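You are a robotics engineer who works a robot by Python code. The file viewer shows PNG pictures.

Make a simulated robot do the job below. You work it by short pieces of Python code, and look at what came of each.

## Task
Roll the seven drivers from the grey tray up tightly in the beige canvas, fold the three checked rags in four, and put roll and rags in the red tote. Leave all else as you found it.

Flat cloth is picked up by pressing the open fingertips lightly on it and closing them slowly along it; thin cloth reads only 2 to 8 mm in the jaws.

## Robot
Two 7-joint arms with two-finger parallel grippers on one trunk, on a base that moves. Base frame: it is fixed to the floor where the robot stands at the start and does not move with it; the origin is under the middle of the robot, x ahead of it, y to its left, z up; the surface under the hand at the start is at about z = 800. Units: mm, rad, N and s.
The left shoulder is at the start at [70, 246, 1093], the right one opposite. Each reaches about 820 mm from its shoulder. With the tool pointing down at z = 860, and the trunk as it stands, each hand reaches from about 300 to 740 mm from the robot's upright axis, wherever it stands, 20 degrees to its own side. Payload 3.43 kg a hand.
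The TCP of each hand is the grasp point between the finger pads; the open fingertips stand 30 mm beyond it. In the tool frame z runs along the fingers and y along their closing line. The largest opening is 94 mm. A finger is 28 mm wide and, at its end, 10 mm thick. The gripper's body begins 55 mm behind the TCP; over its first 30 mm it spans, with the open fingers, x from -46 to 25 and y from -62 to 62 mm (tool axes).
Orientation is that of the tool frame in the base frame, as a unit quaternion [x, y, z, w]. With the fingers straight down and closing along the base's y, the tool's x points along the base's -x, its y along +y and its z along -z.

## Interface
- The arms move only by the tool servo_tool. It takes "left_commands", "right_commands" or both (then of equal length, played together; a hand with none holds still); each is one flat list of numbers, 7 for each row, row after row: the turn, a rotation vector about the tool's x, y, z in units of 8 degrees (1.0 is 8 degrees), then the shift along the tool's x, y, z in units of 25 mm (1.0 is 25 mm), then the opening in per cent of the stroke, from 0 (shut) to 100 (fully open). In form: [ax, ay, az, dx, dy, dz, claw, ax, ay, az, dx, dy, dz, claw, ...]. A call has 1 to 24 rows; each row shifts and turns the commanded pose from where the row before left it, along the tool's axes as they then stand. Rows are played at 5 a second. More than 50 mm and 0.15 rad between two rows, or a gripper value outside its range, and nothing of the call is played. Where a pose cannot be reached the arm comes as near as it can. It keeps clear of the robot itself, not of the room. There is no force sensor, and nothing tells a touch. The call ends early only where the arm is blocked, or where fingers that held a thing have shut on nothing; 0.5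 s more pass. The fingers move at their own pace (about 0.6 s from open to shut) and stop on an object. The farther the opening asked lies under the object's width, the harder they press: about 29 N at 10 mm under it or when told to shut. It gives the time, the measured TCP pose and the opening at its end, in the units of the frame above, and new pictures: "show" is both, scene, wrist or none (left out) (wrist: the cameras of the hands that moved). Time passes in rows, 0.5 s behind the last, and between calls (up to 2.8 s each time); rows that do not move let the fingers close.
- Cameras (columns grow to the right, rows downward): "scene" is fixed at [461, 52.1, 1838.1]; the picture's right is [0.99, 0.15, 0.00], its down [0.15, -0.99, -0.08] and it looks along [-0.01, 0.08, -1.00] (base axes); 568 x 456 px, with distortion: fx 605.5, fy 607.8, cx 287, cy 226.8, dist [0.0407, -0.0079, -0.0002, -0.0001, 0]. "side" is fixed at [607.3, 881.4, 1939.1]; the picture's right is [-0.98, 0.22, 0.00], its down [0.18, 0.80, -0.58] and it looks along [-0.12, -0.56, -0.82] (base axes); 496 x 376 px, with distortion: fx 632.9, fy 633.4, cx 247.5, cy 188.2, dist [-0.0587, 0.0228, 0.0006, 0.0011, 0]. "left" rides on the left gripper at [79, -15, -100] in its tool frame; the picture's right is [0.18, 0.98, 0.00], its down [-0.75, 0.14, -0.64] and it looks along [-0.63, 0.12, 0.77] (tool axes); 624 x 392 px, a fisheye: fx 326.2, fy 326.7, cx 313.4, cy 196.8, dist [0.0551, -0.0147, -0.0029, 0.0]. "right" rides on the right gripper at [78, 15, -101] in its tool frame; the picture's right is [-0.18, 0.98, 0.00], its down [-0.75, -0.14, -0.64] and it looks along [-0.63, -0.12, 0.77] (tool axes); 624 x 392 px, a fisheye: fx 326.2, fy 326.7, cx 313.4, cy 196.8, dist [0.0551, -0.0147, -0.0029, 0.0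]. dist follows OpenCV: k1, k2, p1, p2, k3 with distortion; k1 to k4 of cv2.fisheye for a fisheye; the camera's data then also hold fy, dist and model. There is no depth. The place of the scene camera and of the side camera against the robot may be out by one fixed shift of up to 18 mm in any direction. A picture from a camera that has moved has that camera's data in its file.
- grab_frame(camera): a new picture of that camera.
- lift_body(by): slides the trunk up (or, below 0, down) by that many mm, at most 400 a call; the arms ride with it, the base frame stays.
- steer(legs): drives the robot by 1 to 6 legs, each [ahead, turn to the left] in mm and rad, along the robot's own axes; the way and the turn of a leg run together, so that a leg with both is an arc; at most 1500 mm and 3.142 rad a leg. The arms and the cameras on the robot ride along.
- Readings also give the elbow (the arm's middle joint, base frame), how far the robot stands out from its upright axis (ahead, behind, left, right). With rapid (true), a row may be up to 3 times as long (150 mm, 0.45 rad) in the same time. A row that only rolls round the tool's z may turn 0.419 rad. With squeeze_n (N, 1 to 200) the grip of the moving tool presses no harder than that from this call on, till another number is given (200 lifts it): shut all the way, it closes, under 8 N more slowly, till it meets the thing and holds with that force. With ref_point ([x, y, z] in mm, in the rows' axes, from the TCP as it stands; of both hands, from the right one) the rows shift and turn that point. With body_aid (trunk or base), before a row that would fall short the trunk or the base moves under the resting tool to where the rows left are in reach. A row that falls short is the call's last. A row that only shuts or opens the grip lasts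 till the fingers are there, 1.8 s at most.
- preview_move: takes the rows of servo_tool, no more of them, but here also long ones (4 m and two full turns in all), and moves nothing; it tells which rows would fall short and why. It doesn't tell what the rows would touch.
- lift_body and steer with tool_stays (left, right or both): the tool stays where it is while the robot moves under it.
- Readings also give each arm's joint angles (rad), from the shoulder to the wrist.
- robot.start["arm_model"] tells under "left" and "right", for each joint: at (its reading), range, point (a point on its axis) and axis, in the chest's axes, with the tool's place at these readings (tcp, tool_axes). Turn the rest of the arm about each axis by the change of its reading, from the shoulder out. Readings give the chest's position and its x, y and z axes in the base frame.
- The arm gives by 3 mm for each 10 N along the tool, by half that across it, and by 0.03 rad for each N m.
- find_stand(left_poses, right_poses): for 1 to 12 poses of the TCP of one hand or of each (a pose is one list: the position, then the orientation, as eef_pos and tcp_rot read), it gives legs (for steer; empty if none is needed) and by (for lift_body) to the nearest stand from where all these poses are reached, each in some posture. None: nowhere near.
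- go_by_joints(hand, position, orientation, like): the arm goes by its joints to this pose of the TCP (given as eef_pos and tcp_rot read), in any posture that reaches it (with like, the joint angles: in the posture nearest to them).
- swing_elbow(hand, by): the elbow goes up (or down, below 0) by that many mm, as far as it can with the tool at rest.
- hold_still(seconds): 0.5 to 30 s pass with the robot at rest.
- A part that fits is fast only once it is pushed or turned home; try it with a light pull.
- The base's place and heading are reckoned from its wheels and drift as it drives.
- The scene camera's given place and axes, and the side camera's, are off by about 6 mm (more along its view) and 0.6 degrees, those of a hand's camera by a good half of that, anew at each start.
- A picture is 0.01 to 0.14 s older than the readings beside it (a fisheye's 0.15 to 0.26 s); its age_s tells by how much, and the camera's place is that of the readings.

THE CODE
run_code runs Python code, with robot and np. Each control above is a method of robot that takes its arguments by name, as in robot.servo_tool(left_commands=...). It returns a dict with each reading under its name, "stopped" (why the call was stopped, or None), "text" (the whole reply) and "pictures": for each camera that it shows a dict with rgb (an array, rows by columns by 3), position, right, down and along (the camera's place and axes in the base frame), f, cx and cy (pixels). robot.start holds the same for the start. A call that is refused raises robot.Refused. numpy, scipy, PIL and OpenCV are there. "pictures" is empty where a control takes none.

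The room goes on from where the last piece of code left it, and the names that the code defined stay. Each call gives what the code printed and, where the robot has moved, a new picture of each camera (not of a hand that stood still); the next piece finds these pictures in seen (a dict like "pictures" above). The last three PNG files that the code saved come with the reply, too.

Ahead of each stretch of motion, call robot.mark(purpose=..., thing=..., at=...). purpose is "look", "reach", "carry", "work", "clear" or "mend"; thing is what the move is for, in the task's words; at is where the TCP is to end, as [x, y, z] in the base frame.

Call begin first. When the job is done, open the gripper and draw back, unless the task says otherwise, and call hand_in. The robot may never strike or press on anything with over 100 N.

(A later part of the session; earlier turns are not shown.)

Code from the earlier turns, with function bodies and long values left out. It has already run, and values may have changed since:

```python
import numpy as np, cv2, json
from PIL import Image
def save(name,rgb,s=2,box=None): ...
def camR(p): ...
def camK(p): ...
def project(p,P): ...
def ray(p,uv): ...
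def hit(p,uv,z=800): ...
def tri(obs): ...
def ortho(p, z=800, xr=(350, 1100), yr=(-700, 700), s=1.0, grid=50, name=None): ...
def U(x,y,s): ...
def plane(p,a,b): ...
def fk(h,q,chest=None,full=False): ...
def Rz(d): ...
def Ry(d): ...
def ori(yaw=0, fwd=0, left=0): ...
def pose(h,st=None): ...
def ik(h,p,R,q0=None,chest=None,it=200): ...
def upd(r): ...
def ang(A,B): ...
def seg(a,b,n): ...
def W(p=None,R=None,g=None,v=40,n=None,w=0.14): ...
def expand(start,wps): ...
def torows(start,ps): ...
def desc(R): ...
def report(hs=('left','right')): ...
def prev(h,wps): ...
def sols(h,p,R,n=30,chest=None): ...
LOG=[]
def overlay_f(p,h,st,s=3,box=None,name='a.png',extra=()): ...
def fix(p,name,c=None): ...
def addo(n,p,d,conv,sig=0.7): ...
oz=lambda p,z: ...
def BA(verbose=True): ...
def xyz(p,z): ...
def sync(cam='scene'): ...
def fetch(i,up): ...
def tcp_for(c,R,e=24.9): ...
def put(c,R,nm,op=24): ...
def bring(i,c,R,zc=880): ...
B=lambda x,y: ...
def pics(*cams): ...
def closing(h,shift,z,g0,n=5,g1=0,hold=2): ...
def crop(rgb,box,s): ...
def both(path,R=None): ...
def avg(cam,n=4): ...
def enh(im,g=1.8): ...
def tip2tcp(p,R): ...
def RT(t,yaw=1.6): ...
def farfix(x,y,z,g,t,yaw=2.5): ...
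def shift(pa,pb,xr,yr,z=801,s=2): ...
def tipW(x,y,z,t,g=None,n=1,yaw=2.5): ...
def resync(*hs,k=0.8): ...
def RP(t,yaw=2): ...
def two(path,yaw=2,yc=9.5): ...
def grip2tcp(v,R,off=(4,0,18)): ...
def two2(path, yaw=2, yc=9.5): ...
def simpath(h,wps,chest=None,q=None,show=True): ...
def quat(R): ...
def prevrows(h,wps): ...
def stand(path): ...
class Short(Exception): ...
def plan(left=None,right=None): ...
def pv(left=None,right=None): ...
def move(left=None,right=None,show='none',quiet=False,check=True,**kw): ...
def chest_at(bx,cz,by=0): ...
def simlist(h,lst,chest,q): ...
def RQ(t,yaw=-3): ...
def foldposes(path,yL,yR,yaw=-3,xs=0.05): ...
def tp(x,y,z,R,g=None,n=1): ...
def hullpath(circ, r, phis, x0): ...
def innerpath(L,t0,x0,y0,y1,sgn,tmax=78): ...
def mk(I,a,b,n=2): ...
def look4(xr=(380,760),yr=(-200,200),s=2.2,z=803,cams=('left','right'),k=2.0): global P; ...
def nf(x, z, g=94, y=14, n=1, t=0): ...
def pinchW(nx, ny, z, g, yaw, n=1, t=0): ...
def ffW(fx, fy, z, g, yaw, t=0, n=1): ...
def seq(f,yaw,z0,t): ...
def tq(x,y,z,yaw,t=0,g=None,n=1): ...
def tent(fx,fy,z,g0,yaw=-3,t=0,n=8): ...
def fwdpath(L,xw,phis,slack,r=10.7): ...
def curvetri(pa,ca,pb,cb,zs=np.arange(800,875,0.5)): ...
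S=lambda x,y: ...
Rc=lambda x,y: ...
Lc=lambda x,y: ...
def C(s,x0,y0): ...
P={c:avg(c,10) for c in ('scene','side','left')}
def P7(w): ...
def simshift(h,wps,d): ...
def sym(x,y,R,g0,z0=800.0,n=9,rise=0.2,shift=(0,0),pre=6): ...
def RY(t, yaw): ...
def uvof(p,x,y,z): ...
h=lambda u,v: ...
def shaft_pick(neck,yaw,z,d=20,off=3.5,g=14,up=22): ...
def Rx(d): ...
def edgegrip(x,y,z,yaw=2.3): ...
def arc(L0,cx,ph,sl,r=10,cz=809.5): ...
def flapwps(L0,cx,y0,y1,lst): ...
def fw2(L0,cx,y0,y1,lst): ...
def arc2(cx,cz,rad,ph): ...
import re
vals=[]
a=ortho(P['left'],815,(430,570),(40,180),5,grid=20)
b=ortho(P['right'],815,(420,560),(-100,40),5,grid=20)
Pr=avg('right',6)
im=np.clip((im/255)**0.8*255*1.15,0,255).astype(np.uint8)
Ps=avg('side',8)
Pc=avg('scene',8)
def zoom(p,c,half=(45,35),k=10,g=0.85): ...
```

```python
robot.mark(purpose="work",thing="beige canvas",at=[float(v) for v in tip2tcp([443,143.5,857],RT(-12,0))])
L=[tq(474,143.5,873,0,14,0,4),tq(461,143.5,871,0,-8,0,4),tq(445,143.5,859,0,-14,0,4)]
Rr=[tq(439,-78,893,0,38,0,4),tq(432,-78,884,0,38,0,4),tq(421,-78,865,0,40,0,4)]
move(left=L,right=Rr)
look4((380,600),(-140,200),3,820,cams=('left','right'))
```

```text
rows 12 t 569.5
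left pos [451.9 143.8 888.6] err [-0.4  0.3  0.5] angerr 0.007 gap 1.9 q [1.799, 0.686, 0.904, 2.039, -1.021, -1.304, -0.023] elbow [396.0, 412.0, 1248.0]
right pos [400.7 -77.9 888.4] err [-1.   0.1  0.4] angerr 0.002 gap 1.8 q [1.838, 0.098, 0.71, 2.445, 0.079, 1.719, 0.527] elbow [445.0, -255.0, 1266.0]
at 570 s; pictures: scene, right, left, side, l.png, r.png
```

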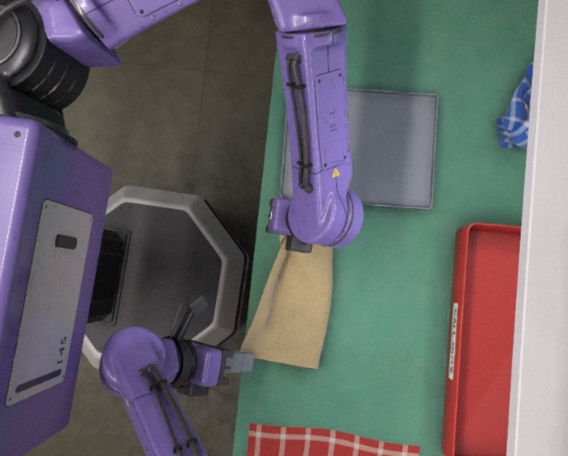

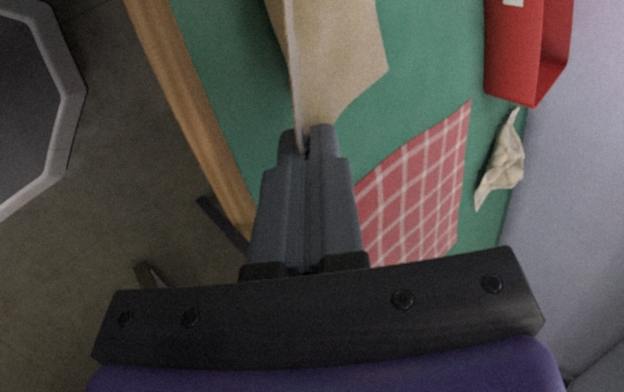

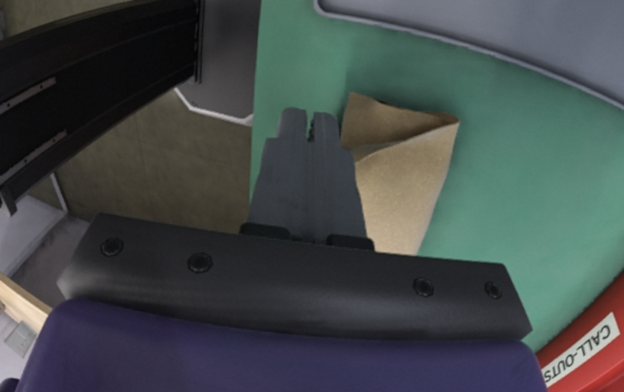

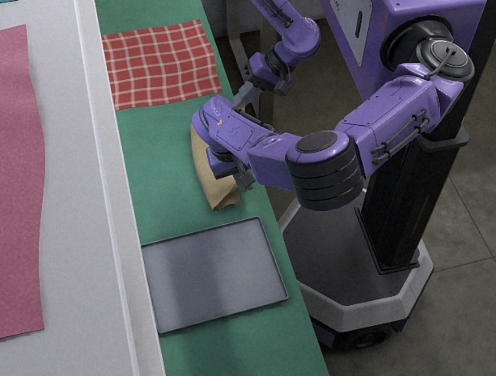

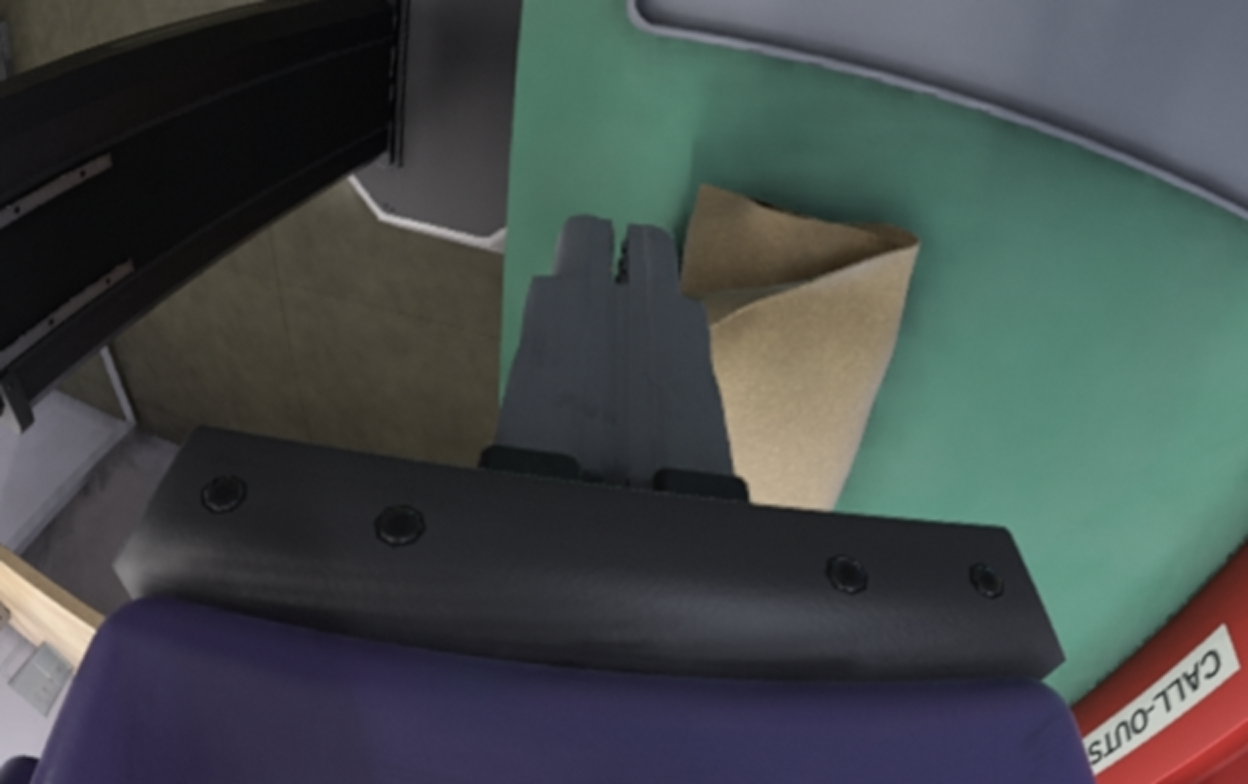

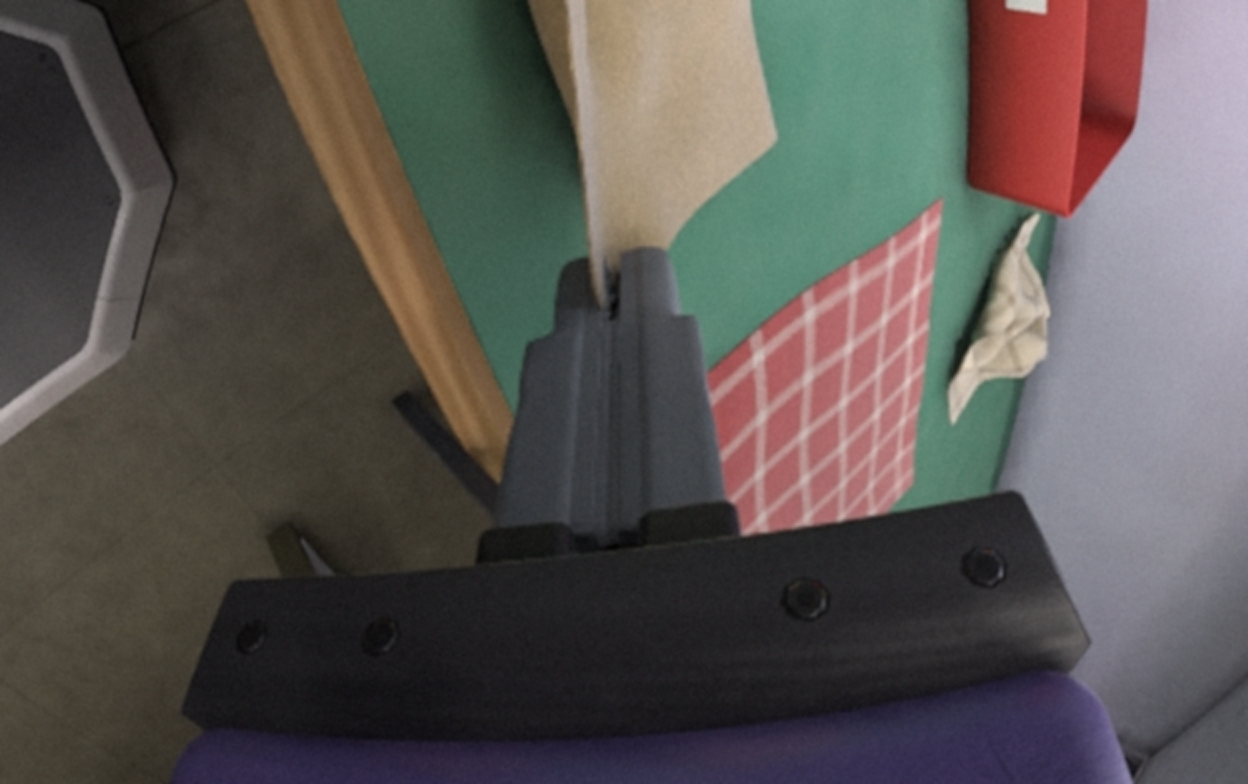

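View /workdir/runs/start0/a.png

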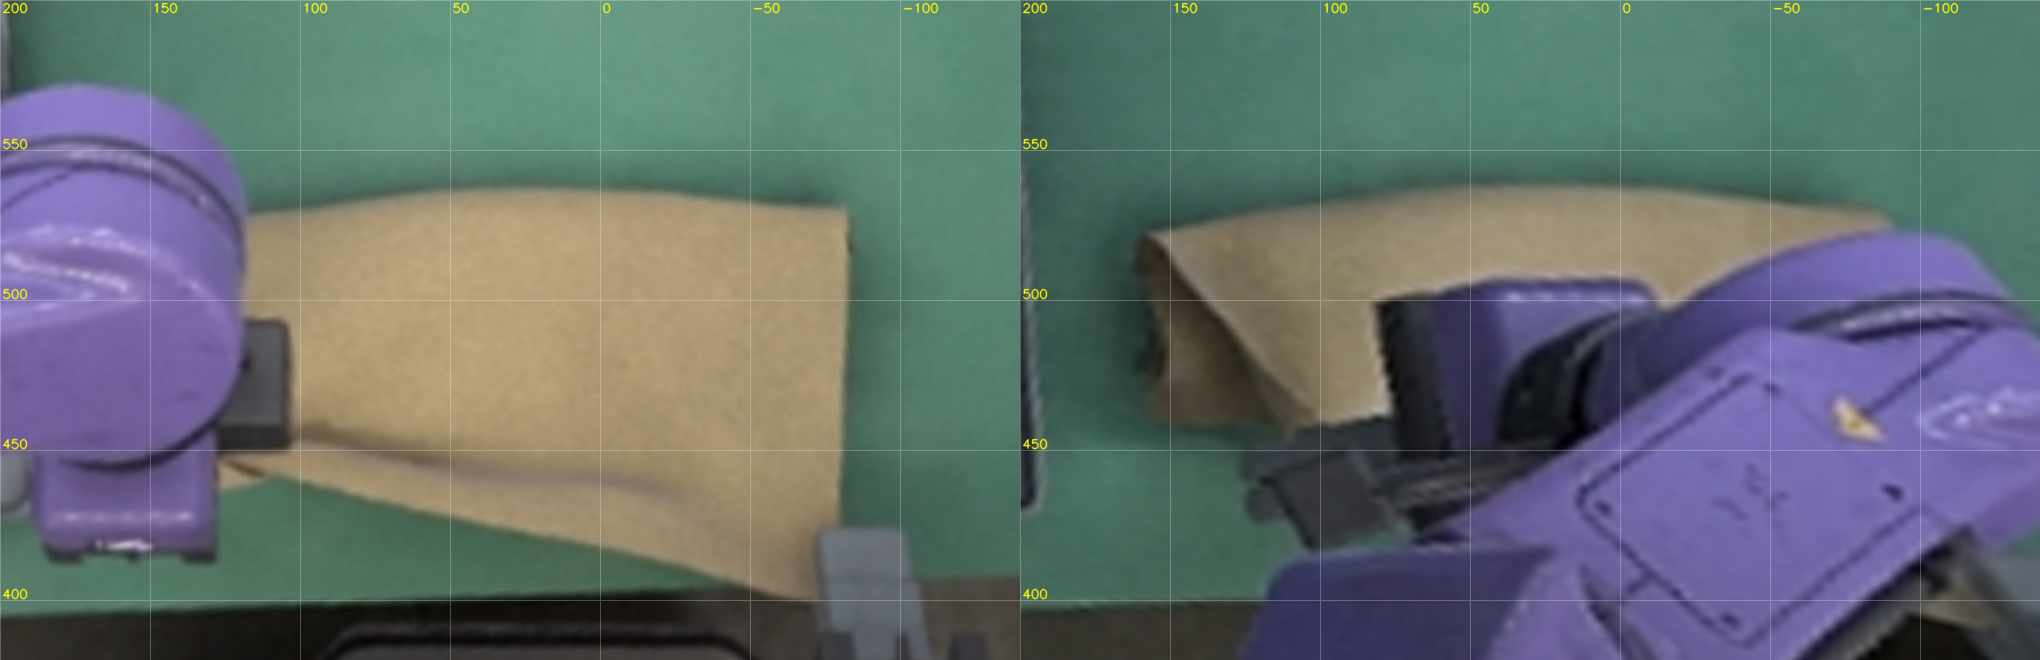

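```python
robot.mark(purpose="work",thing="beige canvas",at=[float(v) for v in tip2tcp([438,143.5,828],RT(-14,0))])
L=[tq(439,143.5,844,0,-14,0,3),tq(438,143.5,829,0,-14,0,3)]
Rr=[tq(414,-78,843,0,41,0,3),tq(414,-78,820,0,42,0,3)]
move(left=L,right=Rr)
look4((380,600),(-140,200),3,820,cams=('left','right'))
```

```text
rows 6 t 571.3
left pos [444.9 144.2 858.3] err [-0.4  0.7  0.2] angerr 0.004 gap 1.9 q [1.728, 0.667, 0.885, 2.014, -1.108, -1.246, -0.021] elbow [400.0, 408.0, 1231.0]
right pos [393.3 -77.9 842.9] err [-0.6  0.1  0.6] angerr 0.007 gap 1.8 q [1.705, -0.017, 0.609, 2.337, -0.044, 1.773, 0.611] elbow [449.0, -224.0, 1226.0]
at 572 s; pictures: scene, right, left, side, l.png, r.png
```

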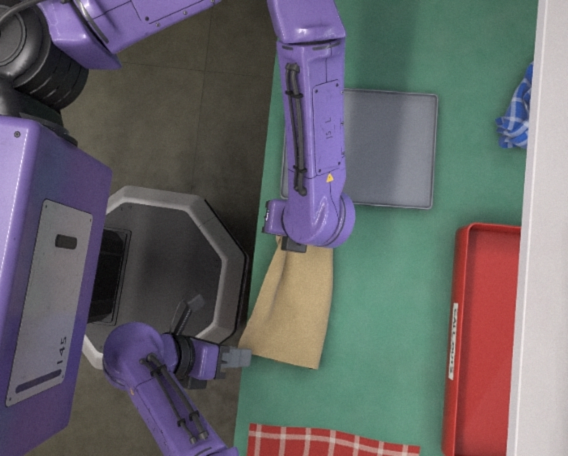

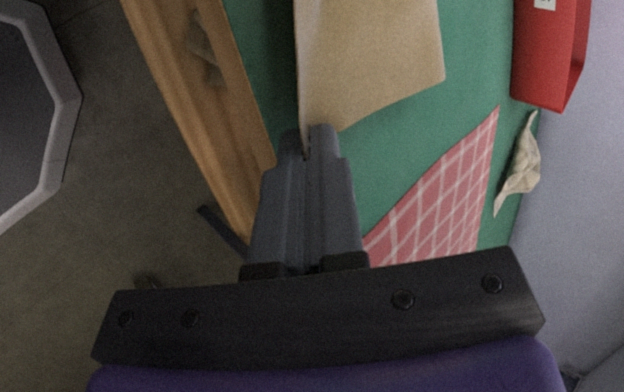

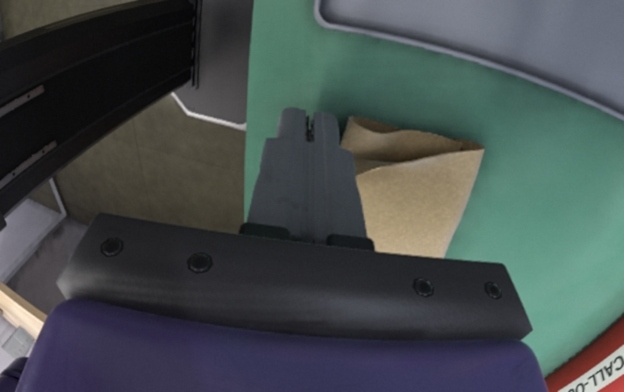

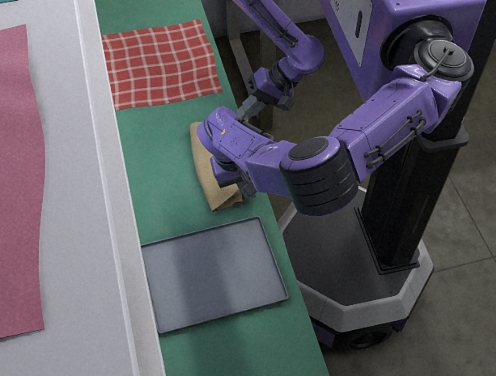

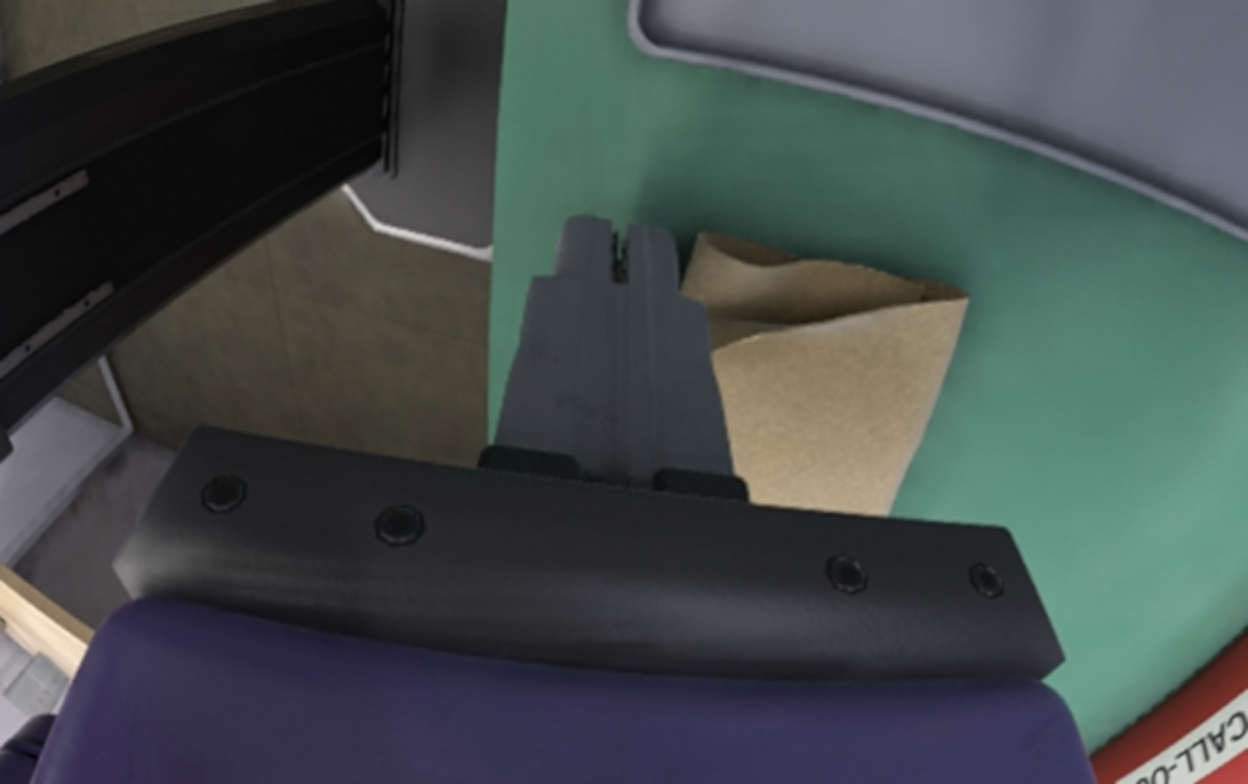

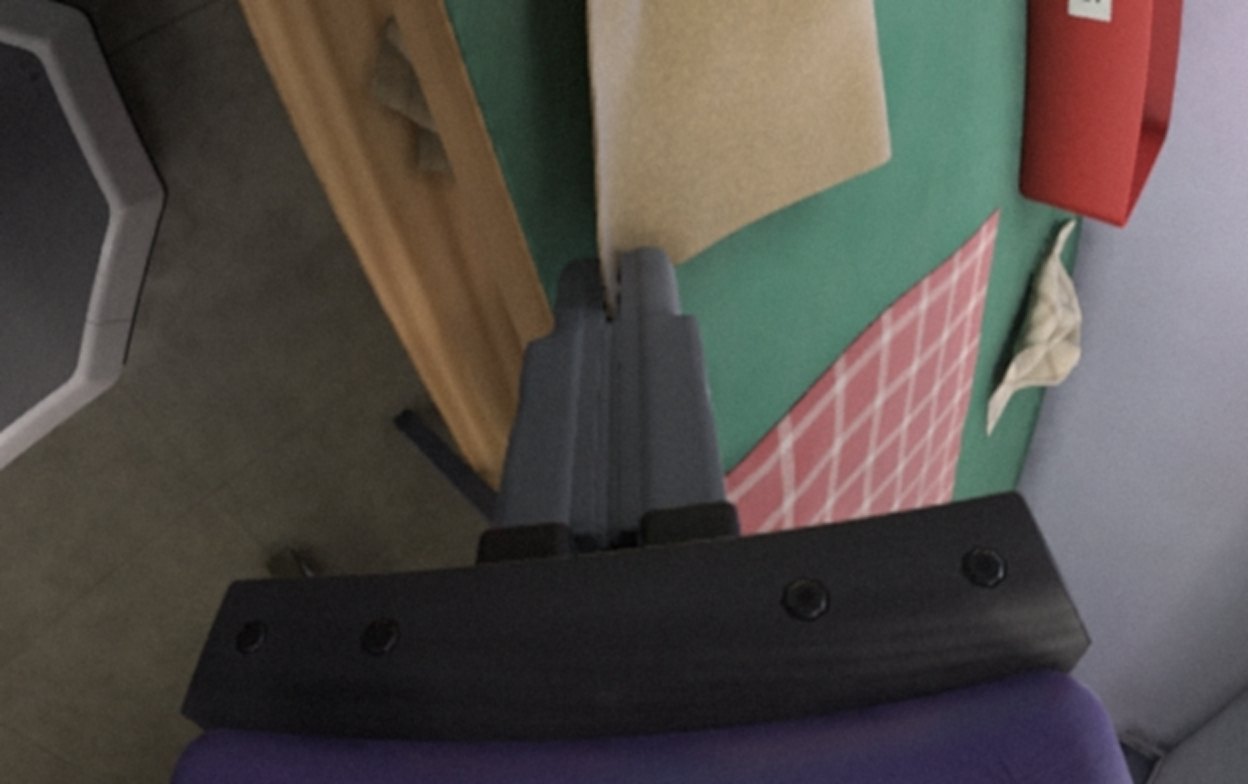

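View /workdir/runs/start0/a.png

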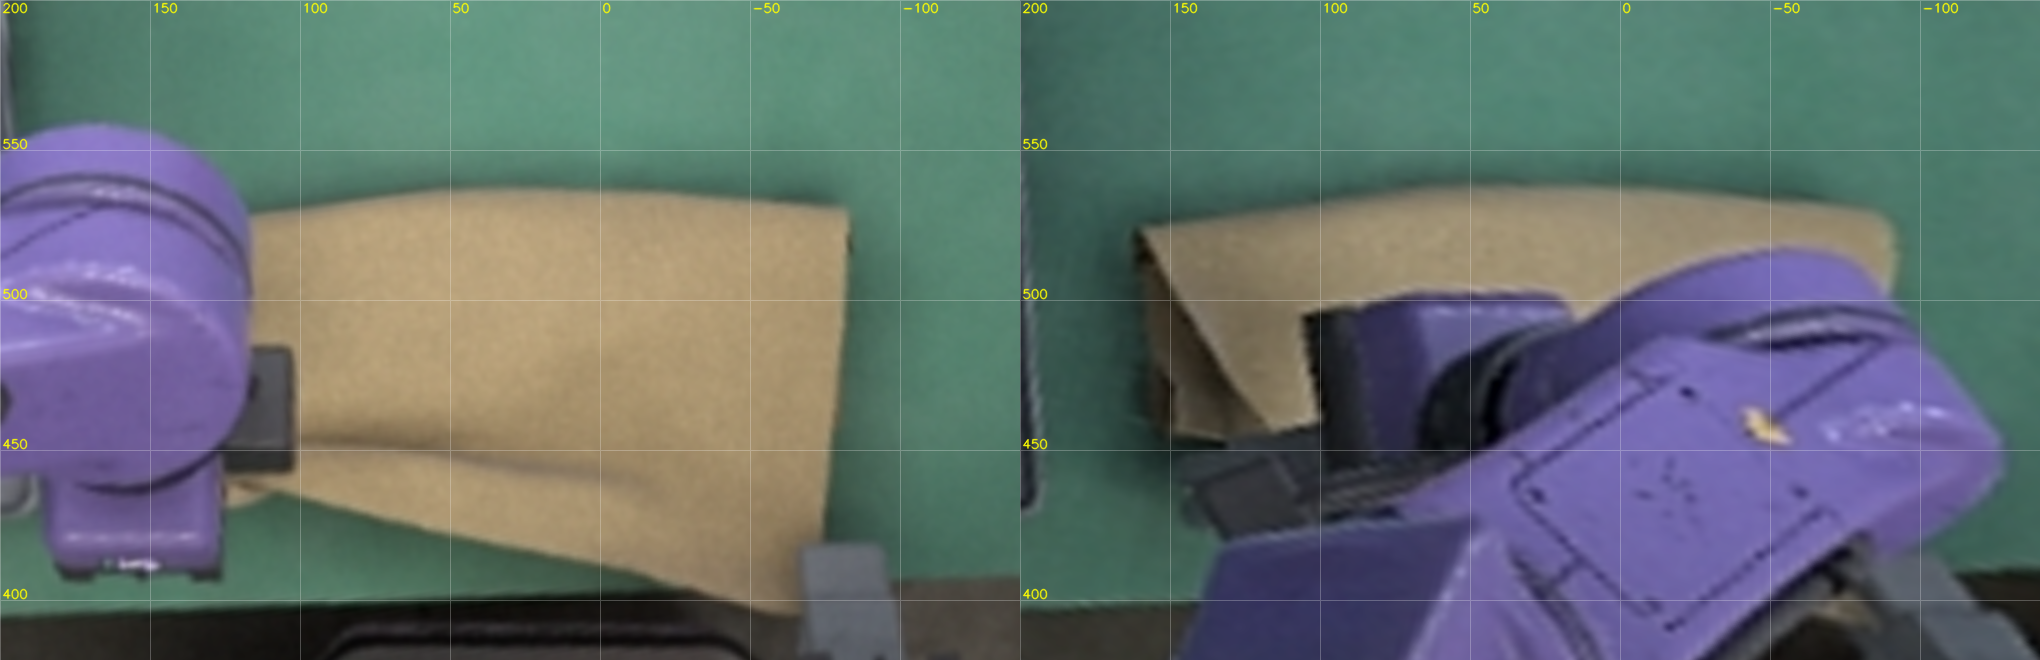

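```python
robot.mark(purpose="clear",thing="beige canvas",at=[float(v) for v in tip2tcp([470,130,885],RT(0,0))])
L=[ffW(438.5,143.5,829,12,0,-14,2),ffW(436,145,830,34,0,-14,2),tq(424,150,850,0,-10,50,2),tq(462,135,888,0,0,80,4)]
Rr=[tq(413,-78,820,0,42,13,2),tq(400,-78,826,0,42,20,2),tq(390,-76,850,0,34,45,2),tq(440,-62,888,0,12,80,4)]
move(left=L,right=Rr)
look4((380,600),(-140,200),3,815,cams=('left','right'))
```

```text
rows 10 t 574.4
left pos [461.8 135.1 917.8] err [-0.2  0.1 -0.2] angerr 0.004 gap 79.8 q [1.909, 0.71, 0.895, 2.197, -1.276, -1.244, 0.182] elbow [386.0, 418.0, 1273.0]
right pos [432.9 -61.9 917.7] err [-0.9  0.1  0.4] angerr 0.003 gap 79.5 q [1.859, 0.45, 0.972, 2.281, 0.869, 1.302, -0.044] elbow [424.0, -350.0, 1273.0]
at 574 s; pictures: scene, right, left, side, l.png, r.png
```

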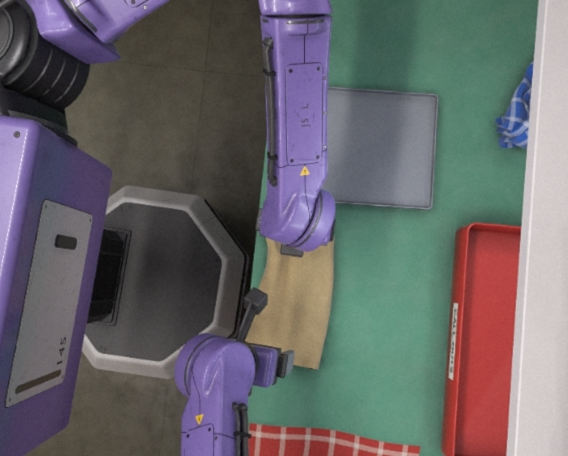

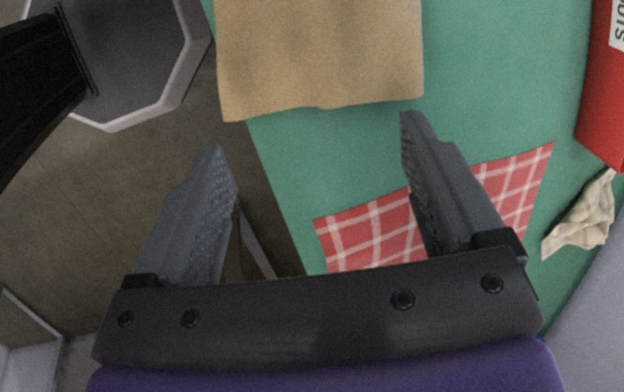

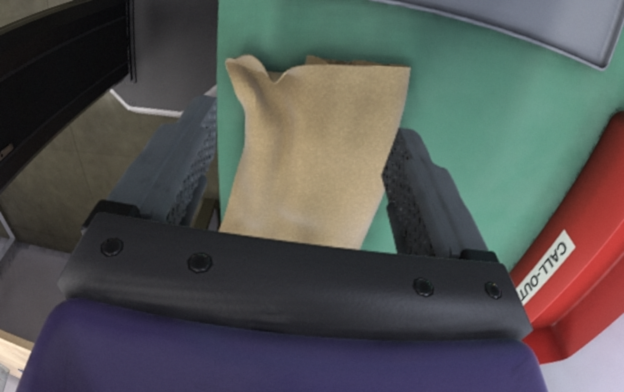

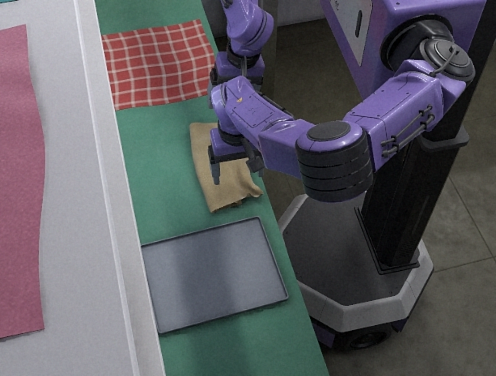

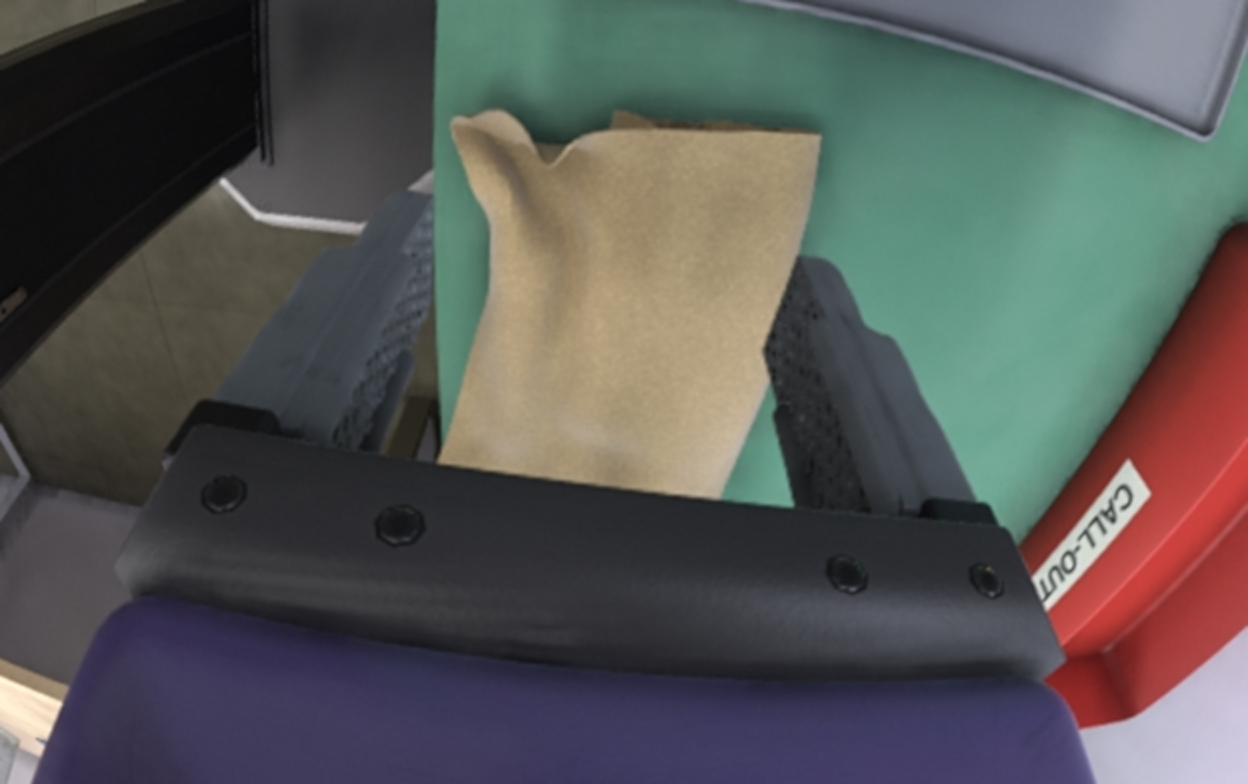

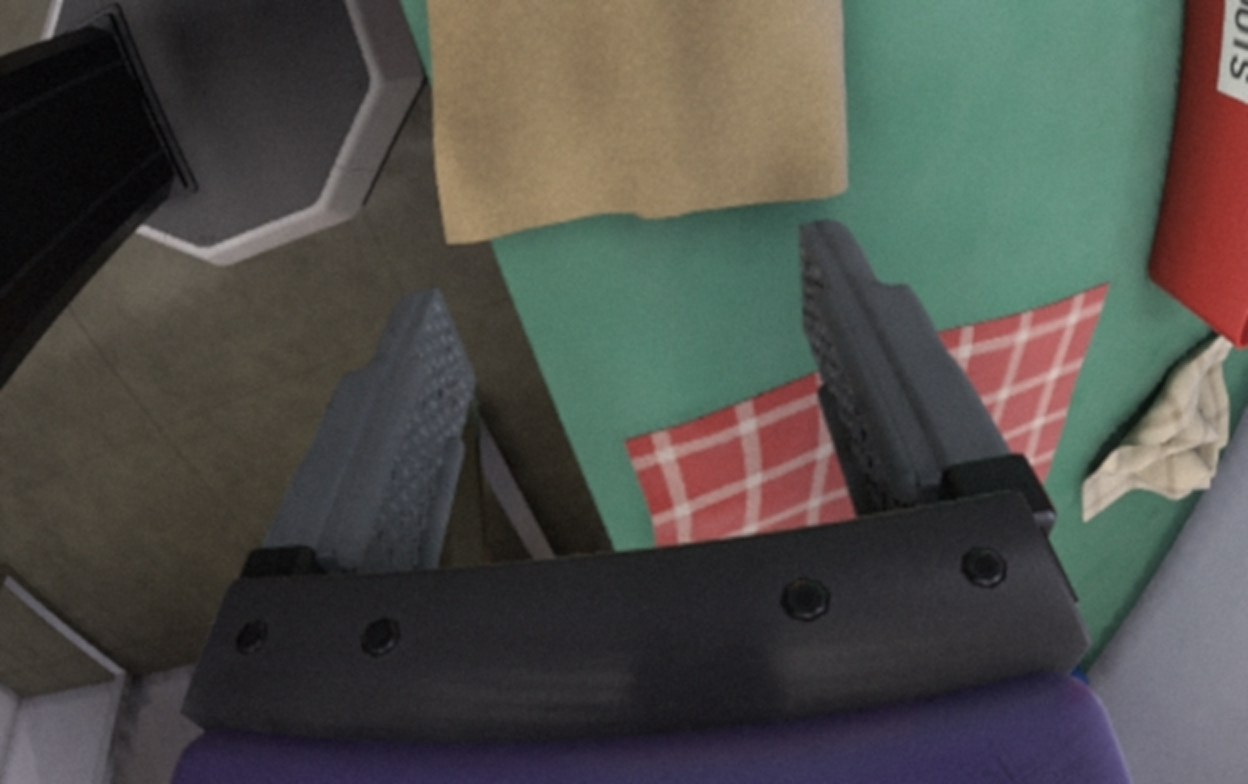

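View /workdir/runs/start0/a.png

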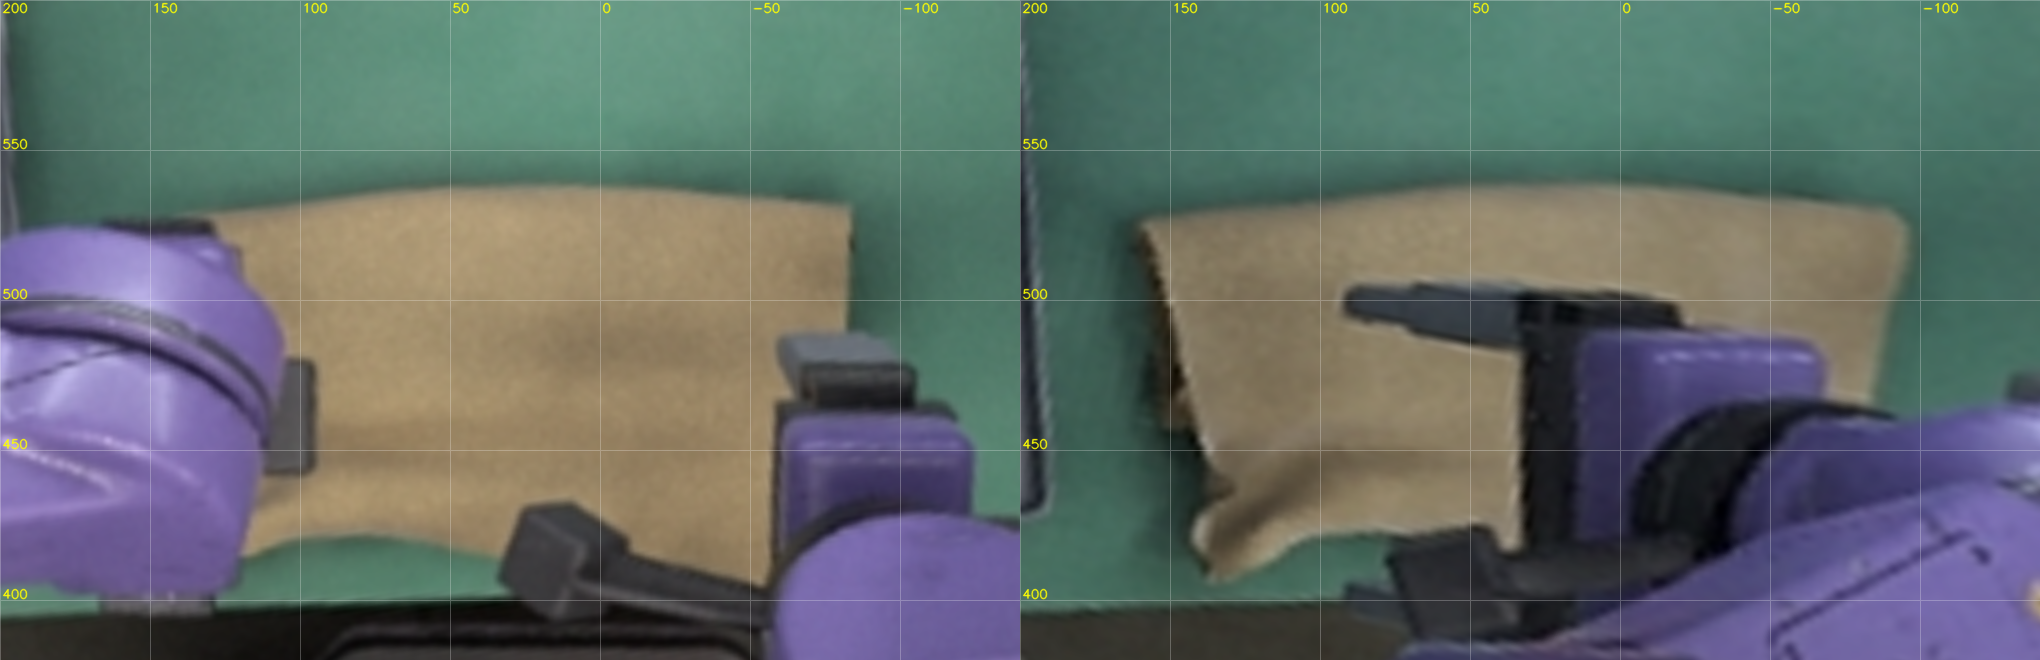

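```python
resync('left','right')
L=[tq(490,110,858,0,0,94,4),tq(491,110,825,0,0,94,3),tq(491,110,803.5,0,0,94,4)]
Rr=[tq(492,-54,858,0,0,94,4),tq(493,-54,825,0,0,94,3),tq(493,-54,803.5,0,0,94,4)]
print(pv(L,Rr))
for hh,uvs in (('left',[(612,115),(820,135),(765,360),(720,495),(455,120),(490,290)]),('right',[(845,188),(843,10),(640,217),(447,243)])):
    print(hh,[np.round(hit(P[hh],h(*uv),812),0)[:2].tolist() for uv in uvs])
```

```text
every row is in reach
left [[458.0, 151.0], [526.0, 158.0], [535.0, 66.0], [539.0, -16.0], [408.0, 141.0], [424.0, 78.0]]
right [[534.0, -84.0], [537.0, -20.0], [456.0, -77.0], [392.0, -66.0]]
at 574 s; pictures: scene, side
```

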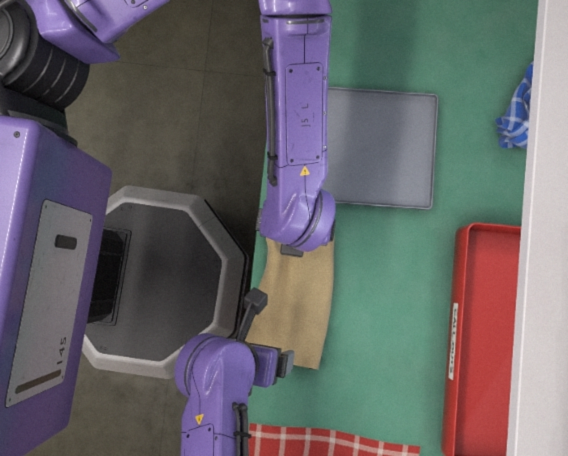

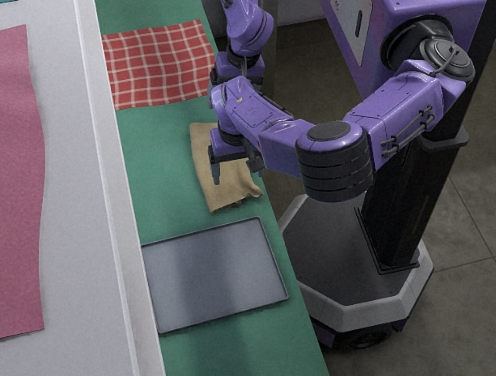

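```python
robot.mark(purpose="reach",thing="beige canvas roll",at=[492,110,833.5])
L=[tq(491,110,856,0,0,94,4),tq(492,110,826,0,0,94,3),tq(492,110,803.5,0,0,94,4)]
Rr=[tq(493,-54,856,0,0,94,4),tq(494,-54,826,0,0,94,3),tq(494,-54,803.5,0,0,94,4)]
L+=[tq(496,110,803.5,0,0,78,2),tq(499,110,803.5,0,0,64,3)]
Rr+=[tq(498,-54,803.5,0,0,78,2),tq(502,-54,803.5,0,0,64,3)]
move(left=L,right=Rr,squeeze_n=7)
look4((380,600),(-140,200),3,815,cams=('left','right'))
```

```text
rows 16 t 578.2
left pos [498.8 110.4 833.7] err [-0.2  0.4  0.2] angerr 0.002 gap 70.1 q [1.677, 0.524, 0.897, 1.906, -1.393, -1.122, 0.122] elbow [422.0, 371.0, 1220.0]
right pos [500.8 -53.8 833.3] err [-1.2  0.2 -0.2] angerr 0.008 gap 69.6 q [1.623, 0.365, 0.969, 1.801, 1.166, 1.169, -0.445] elbow [439.0, -326.0, 1208.0]
at 579 s; pictures: scene, right, left, side, l.png, r.png
```

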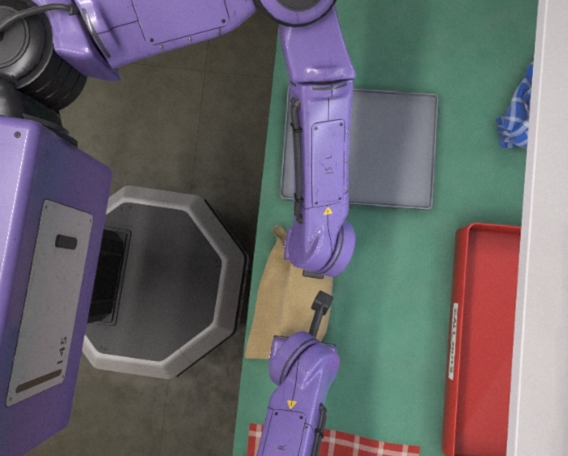

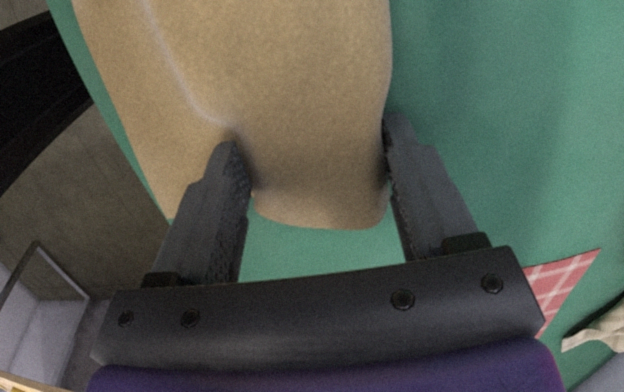

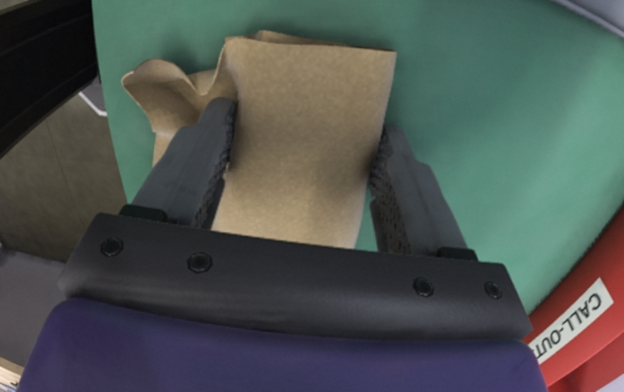

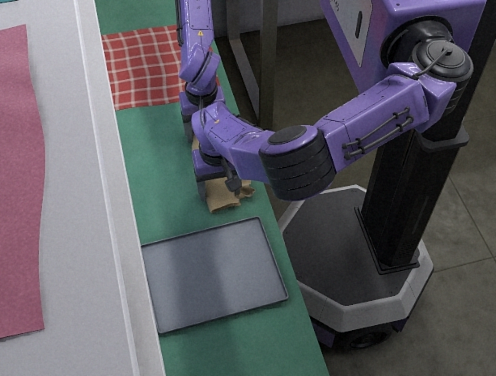

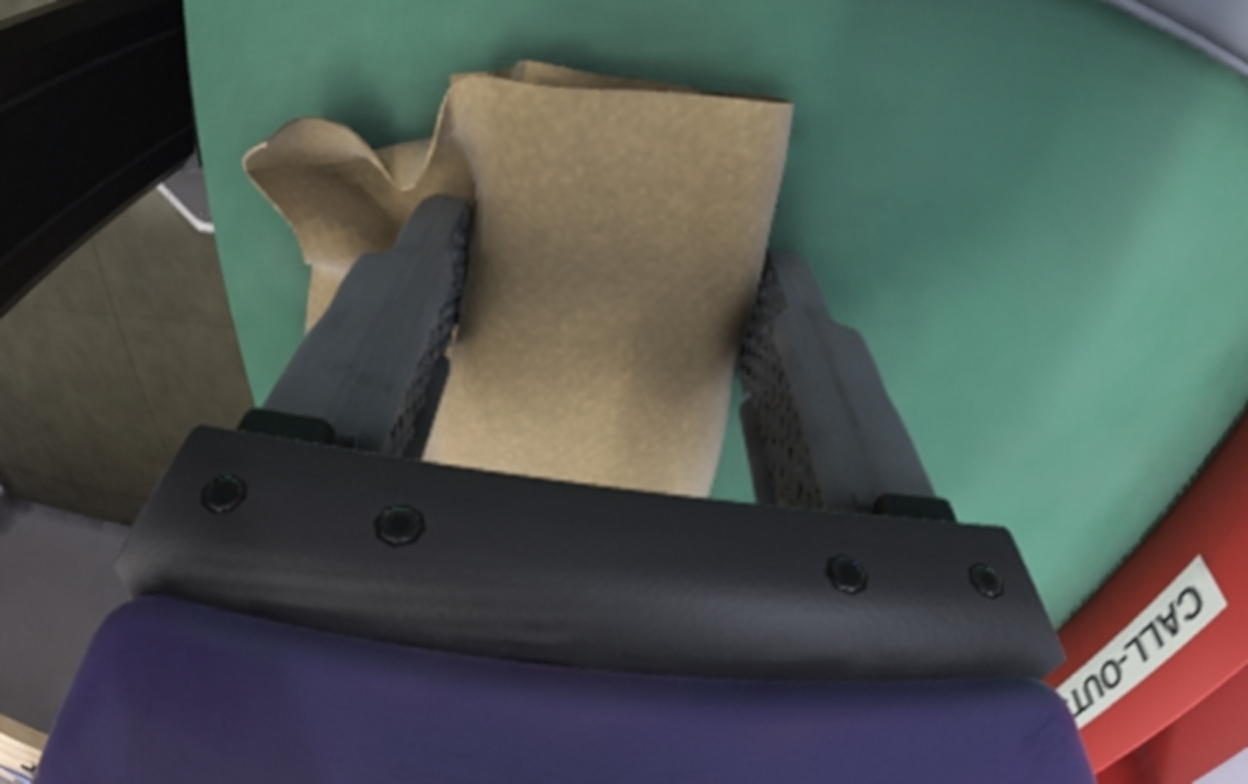

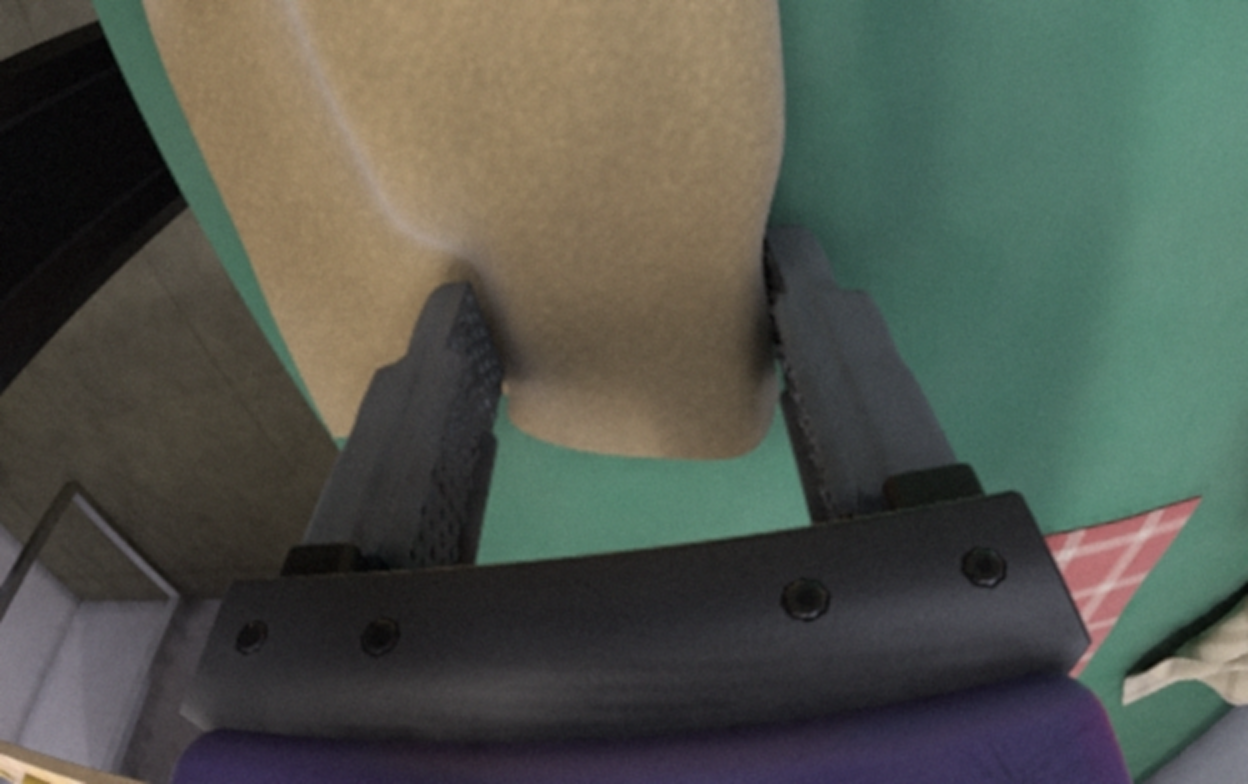

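```python
L=[tq(501,110,803.5,0,0,42,3),W(n=7)]
Rr=[tq(504,-54,803.5,0,0,42,3),W(n=7)]
move(left=L,right=Rr,squeeze_n=7)
look4((380,600),(-140,200),3,815,cams=('left','right'))
```

```text
rows 10 t 582.4
left pos [500.9 110.3 834. ] err [-0.1  0.3  0.5] angerr 0.005 gap 59.4 q [1.677, 0.52, 0.897, 1.899, -1.386, -1.122, 0.115] elbow [422.0, 371.0, 1220.0]
right pos [503.  -54.3 834. ] err [-1.  -0.3  0.5] angerr 0.009 gap 45.1 q [1.625, 0.365, 0.969, 1.796, 1.169, 1.168, -0.457] elbow [439.0, -326.0, 1209.0]
at 582 s; pictures: scene, right, left, side, l.png, r.png
```

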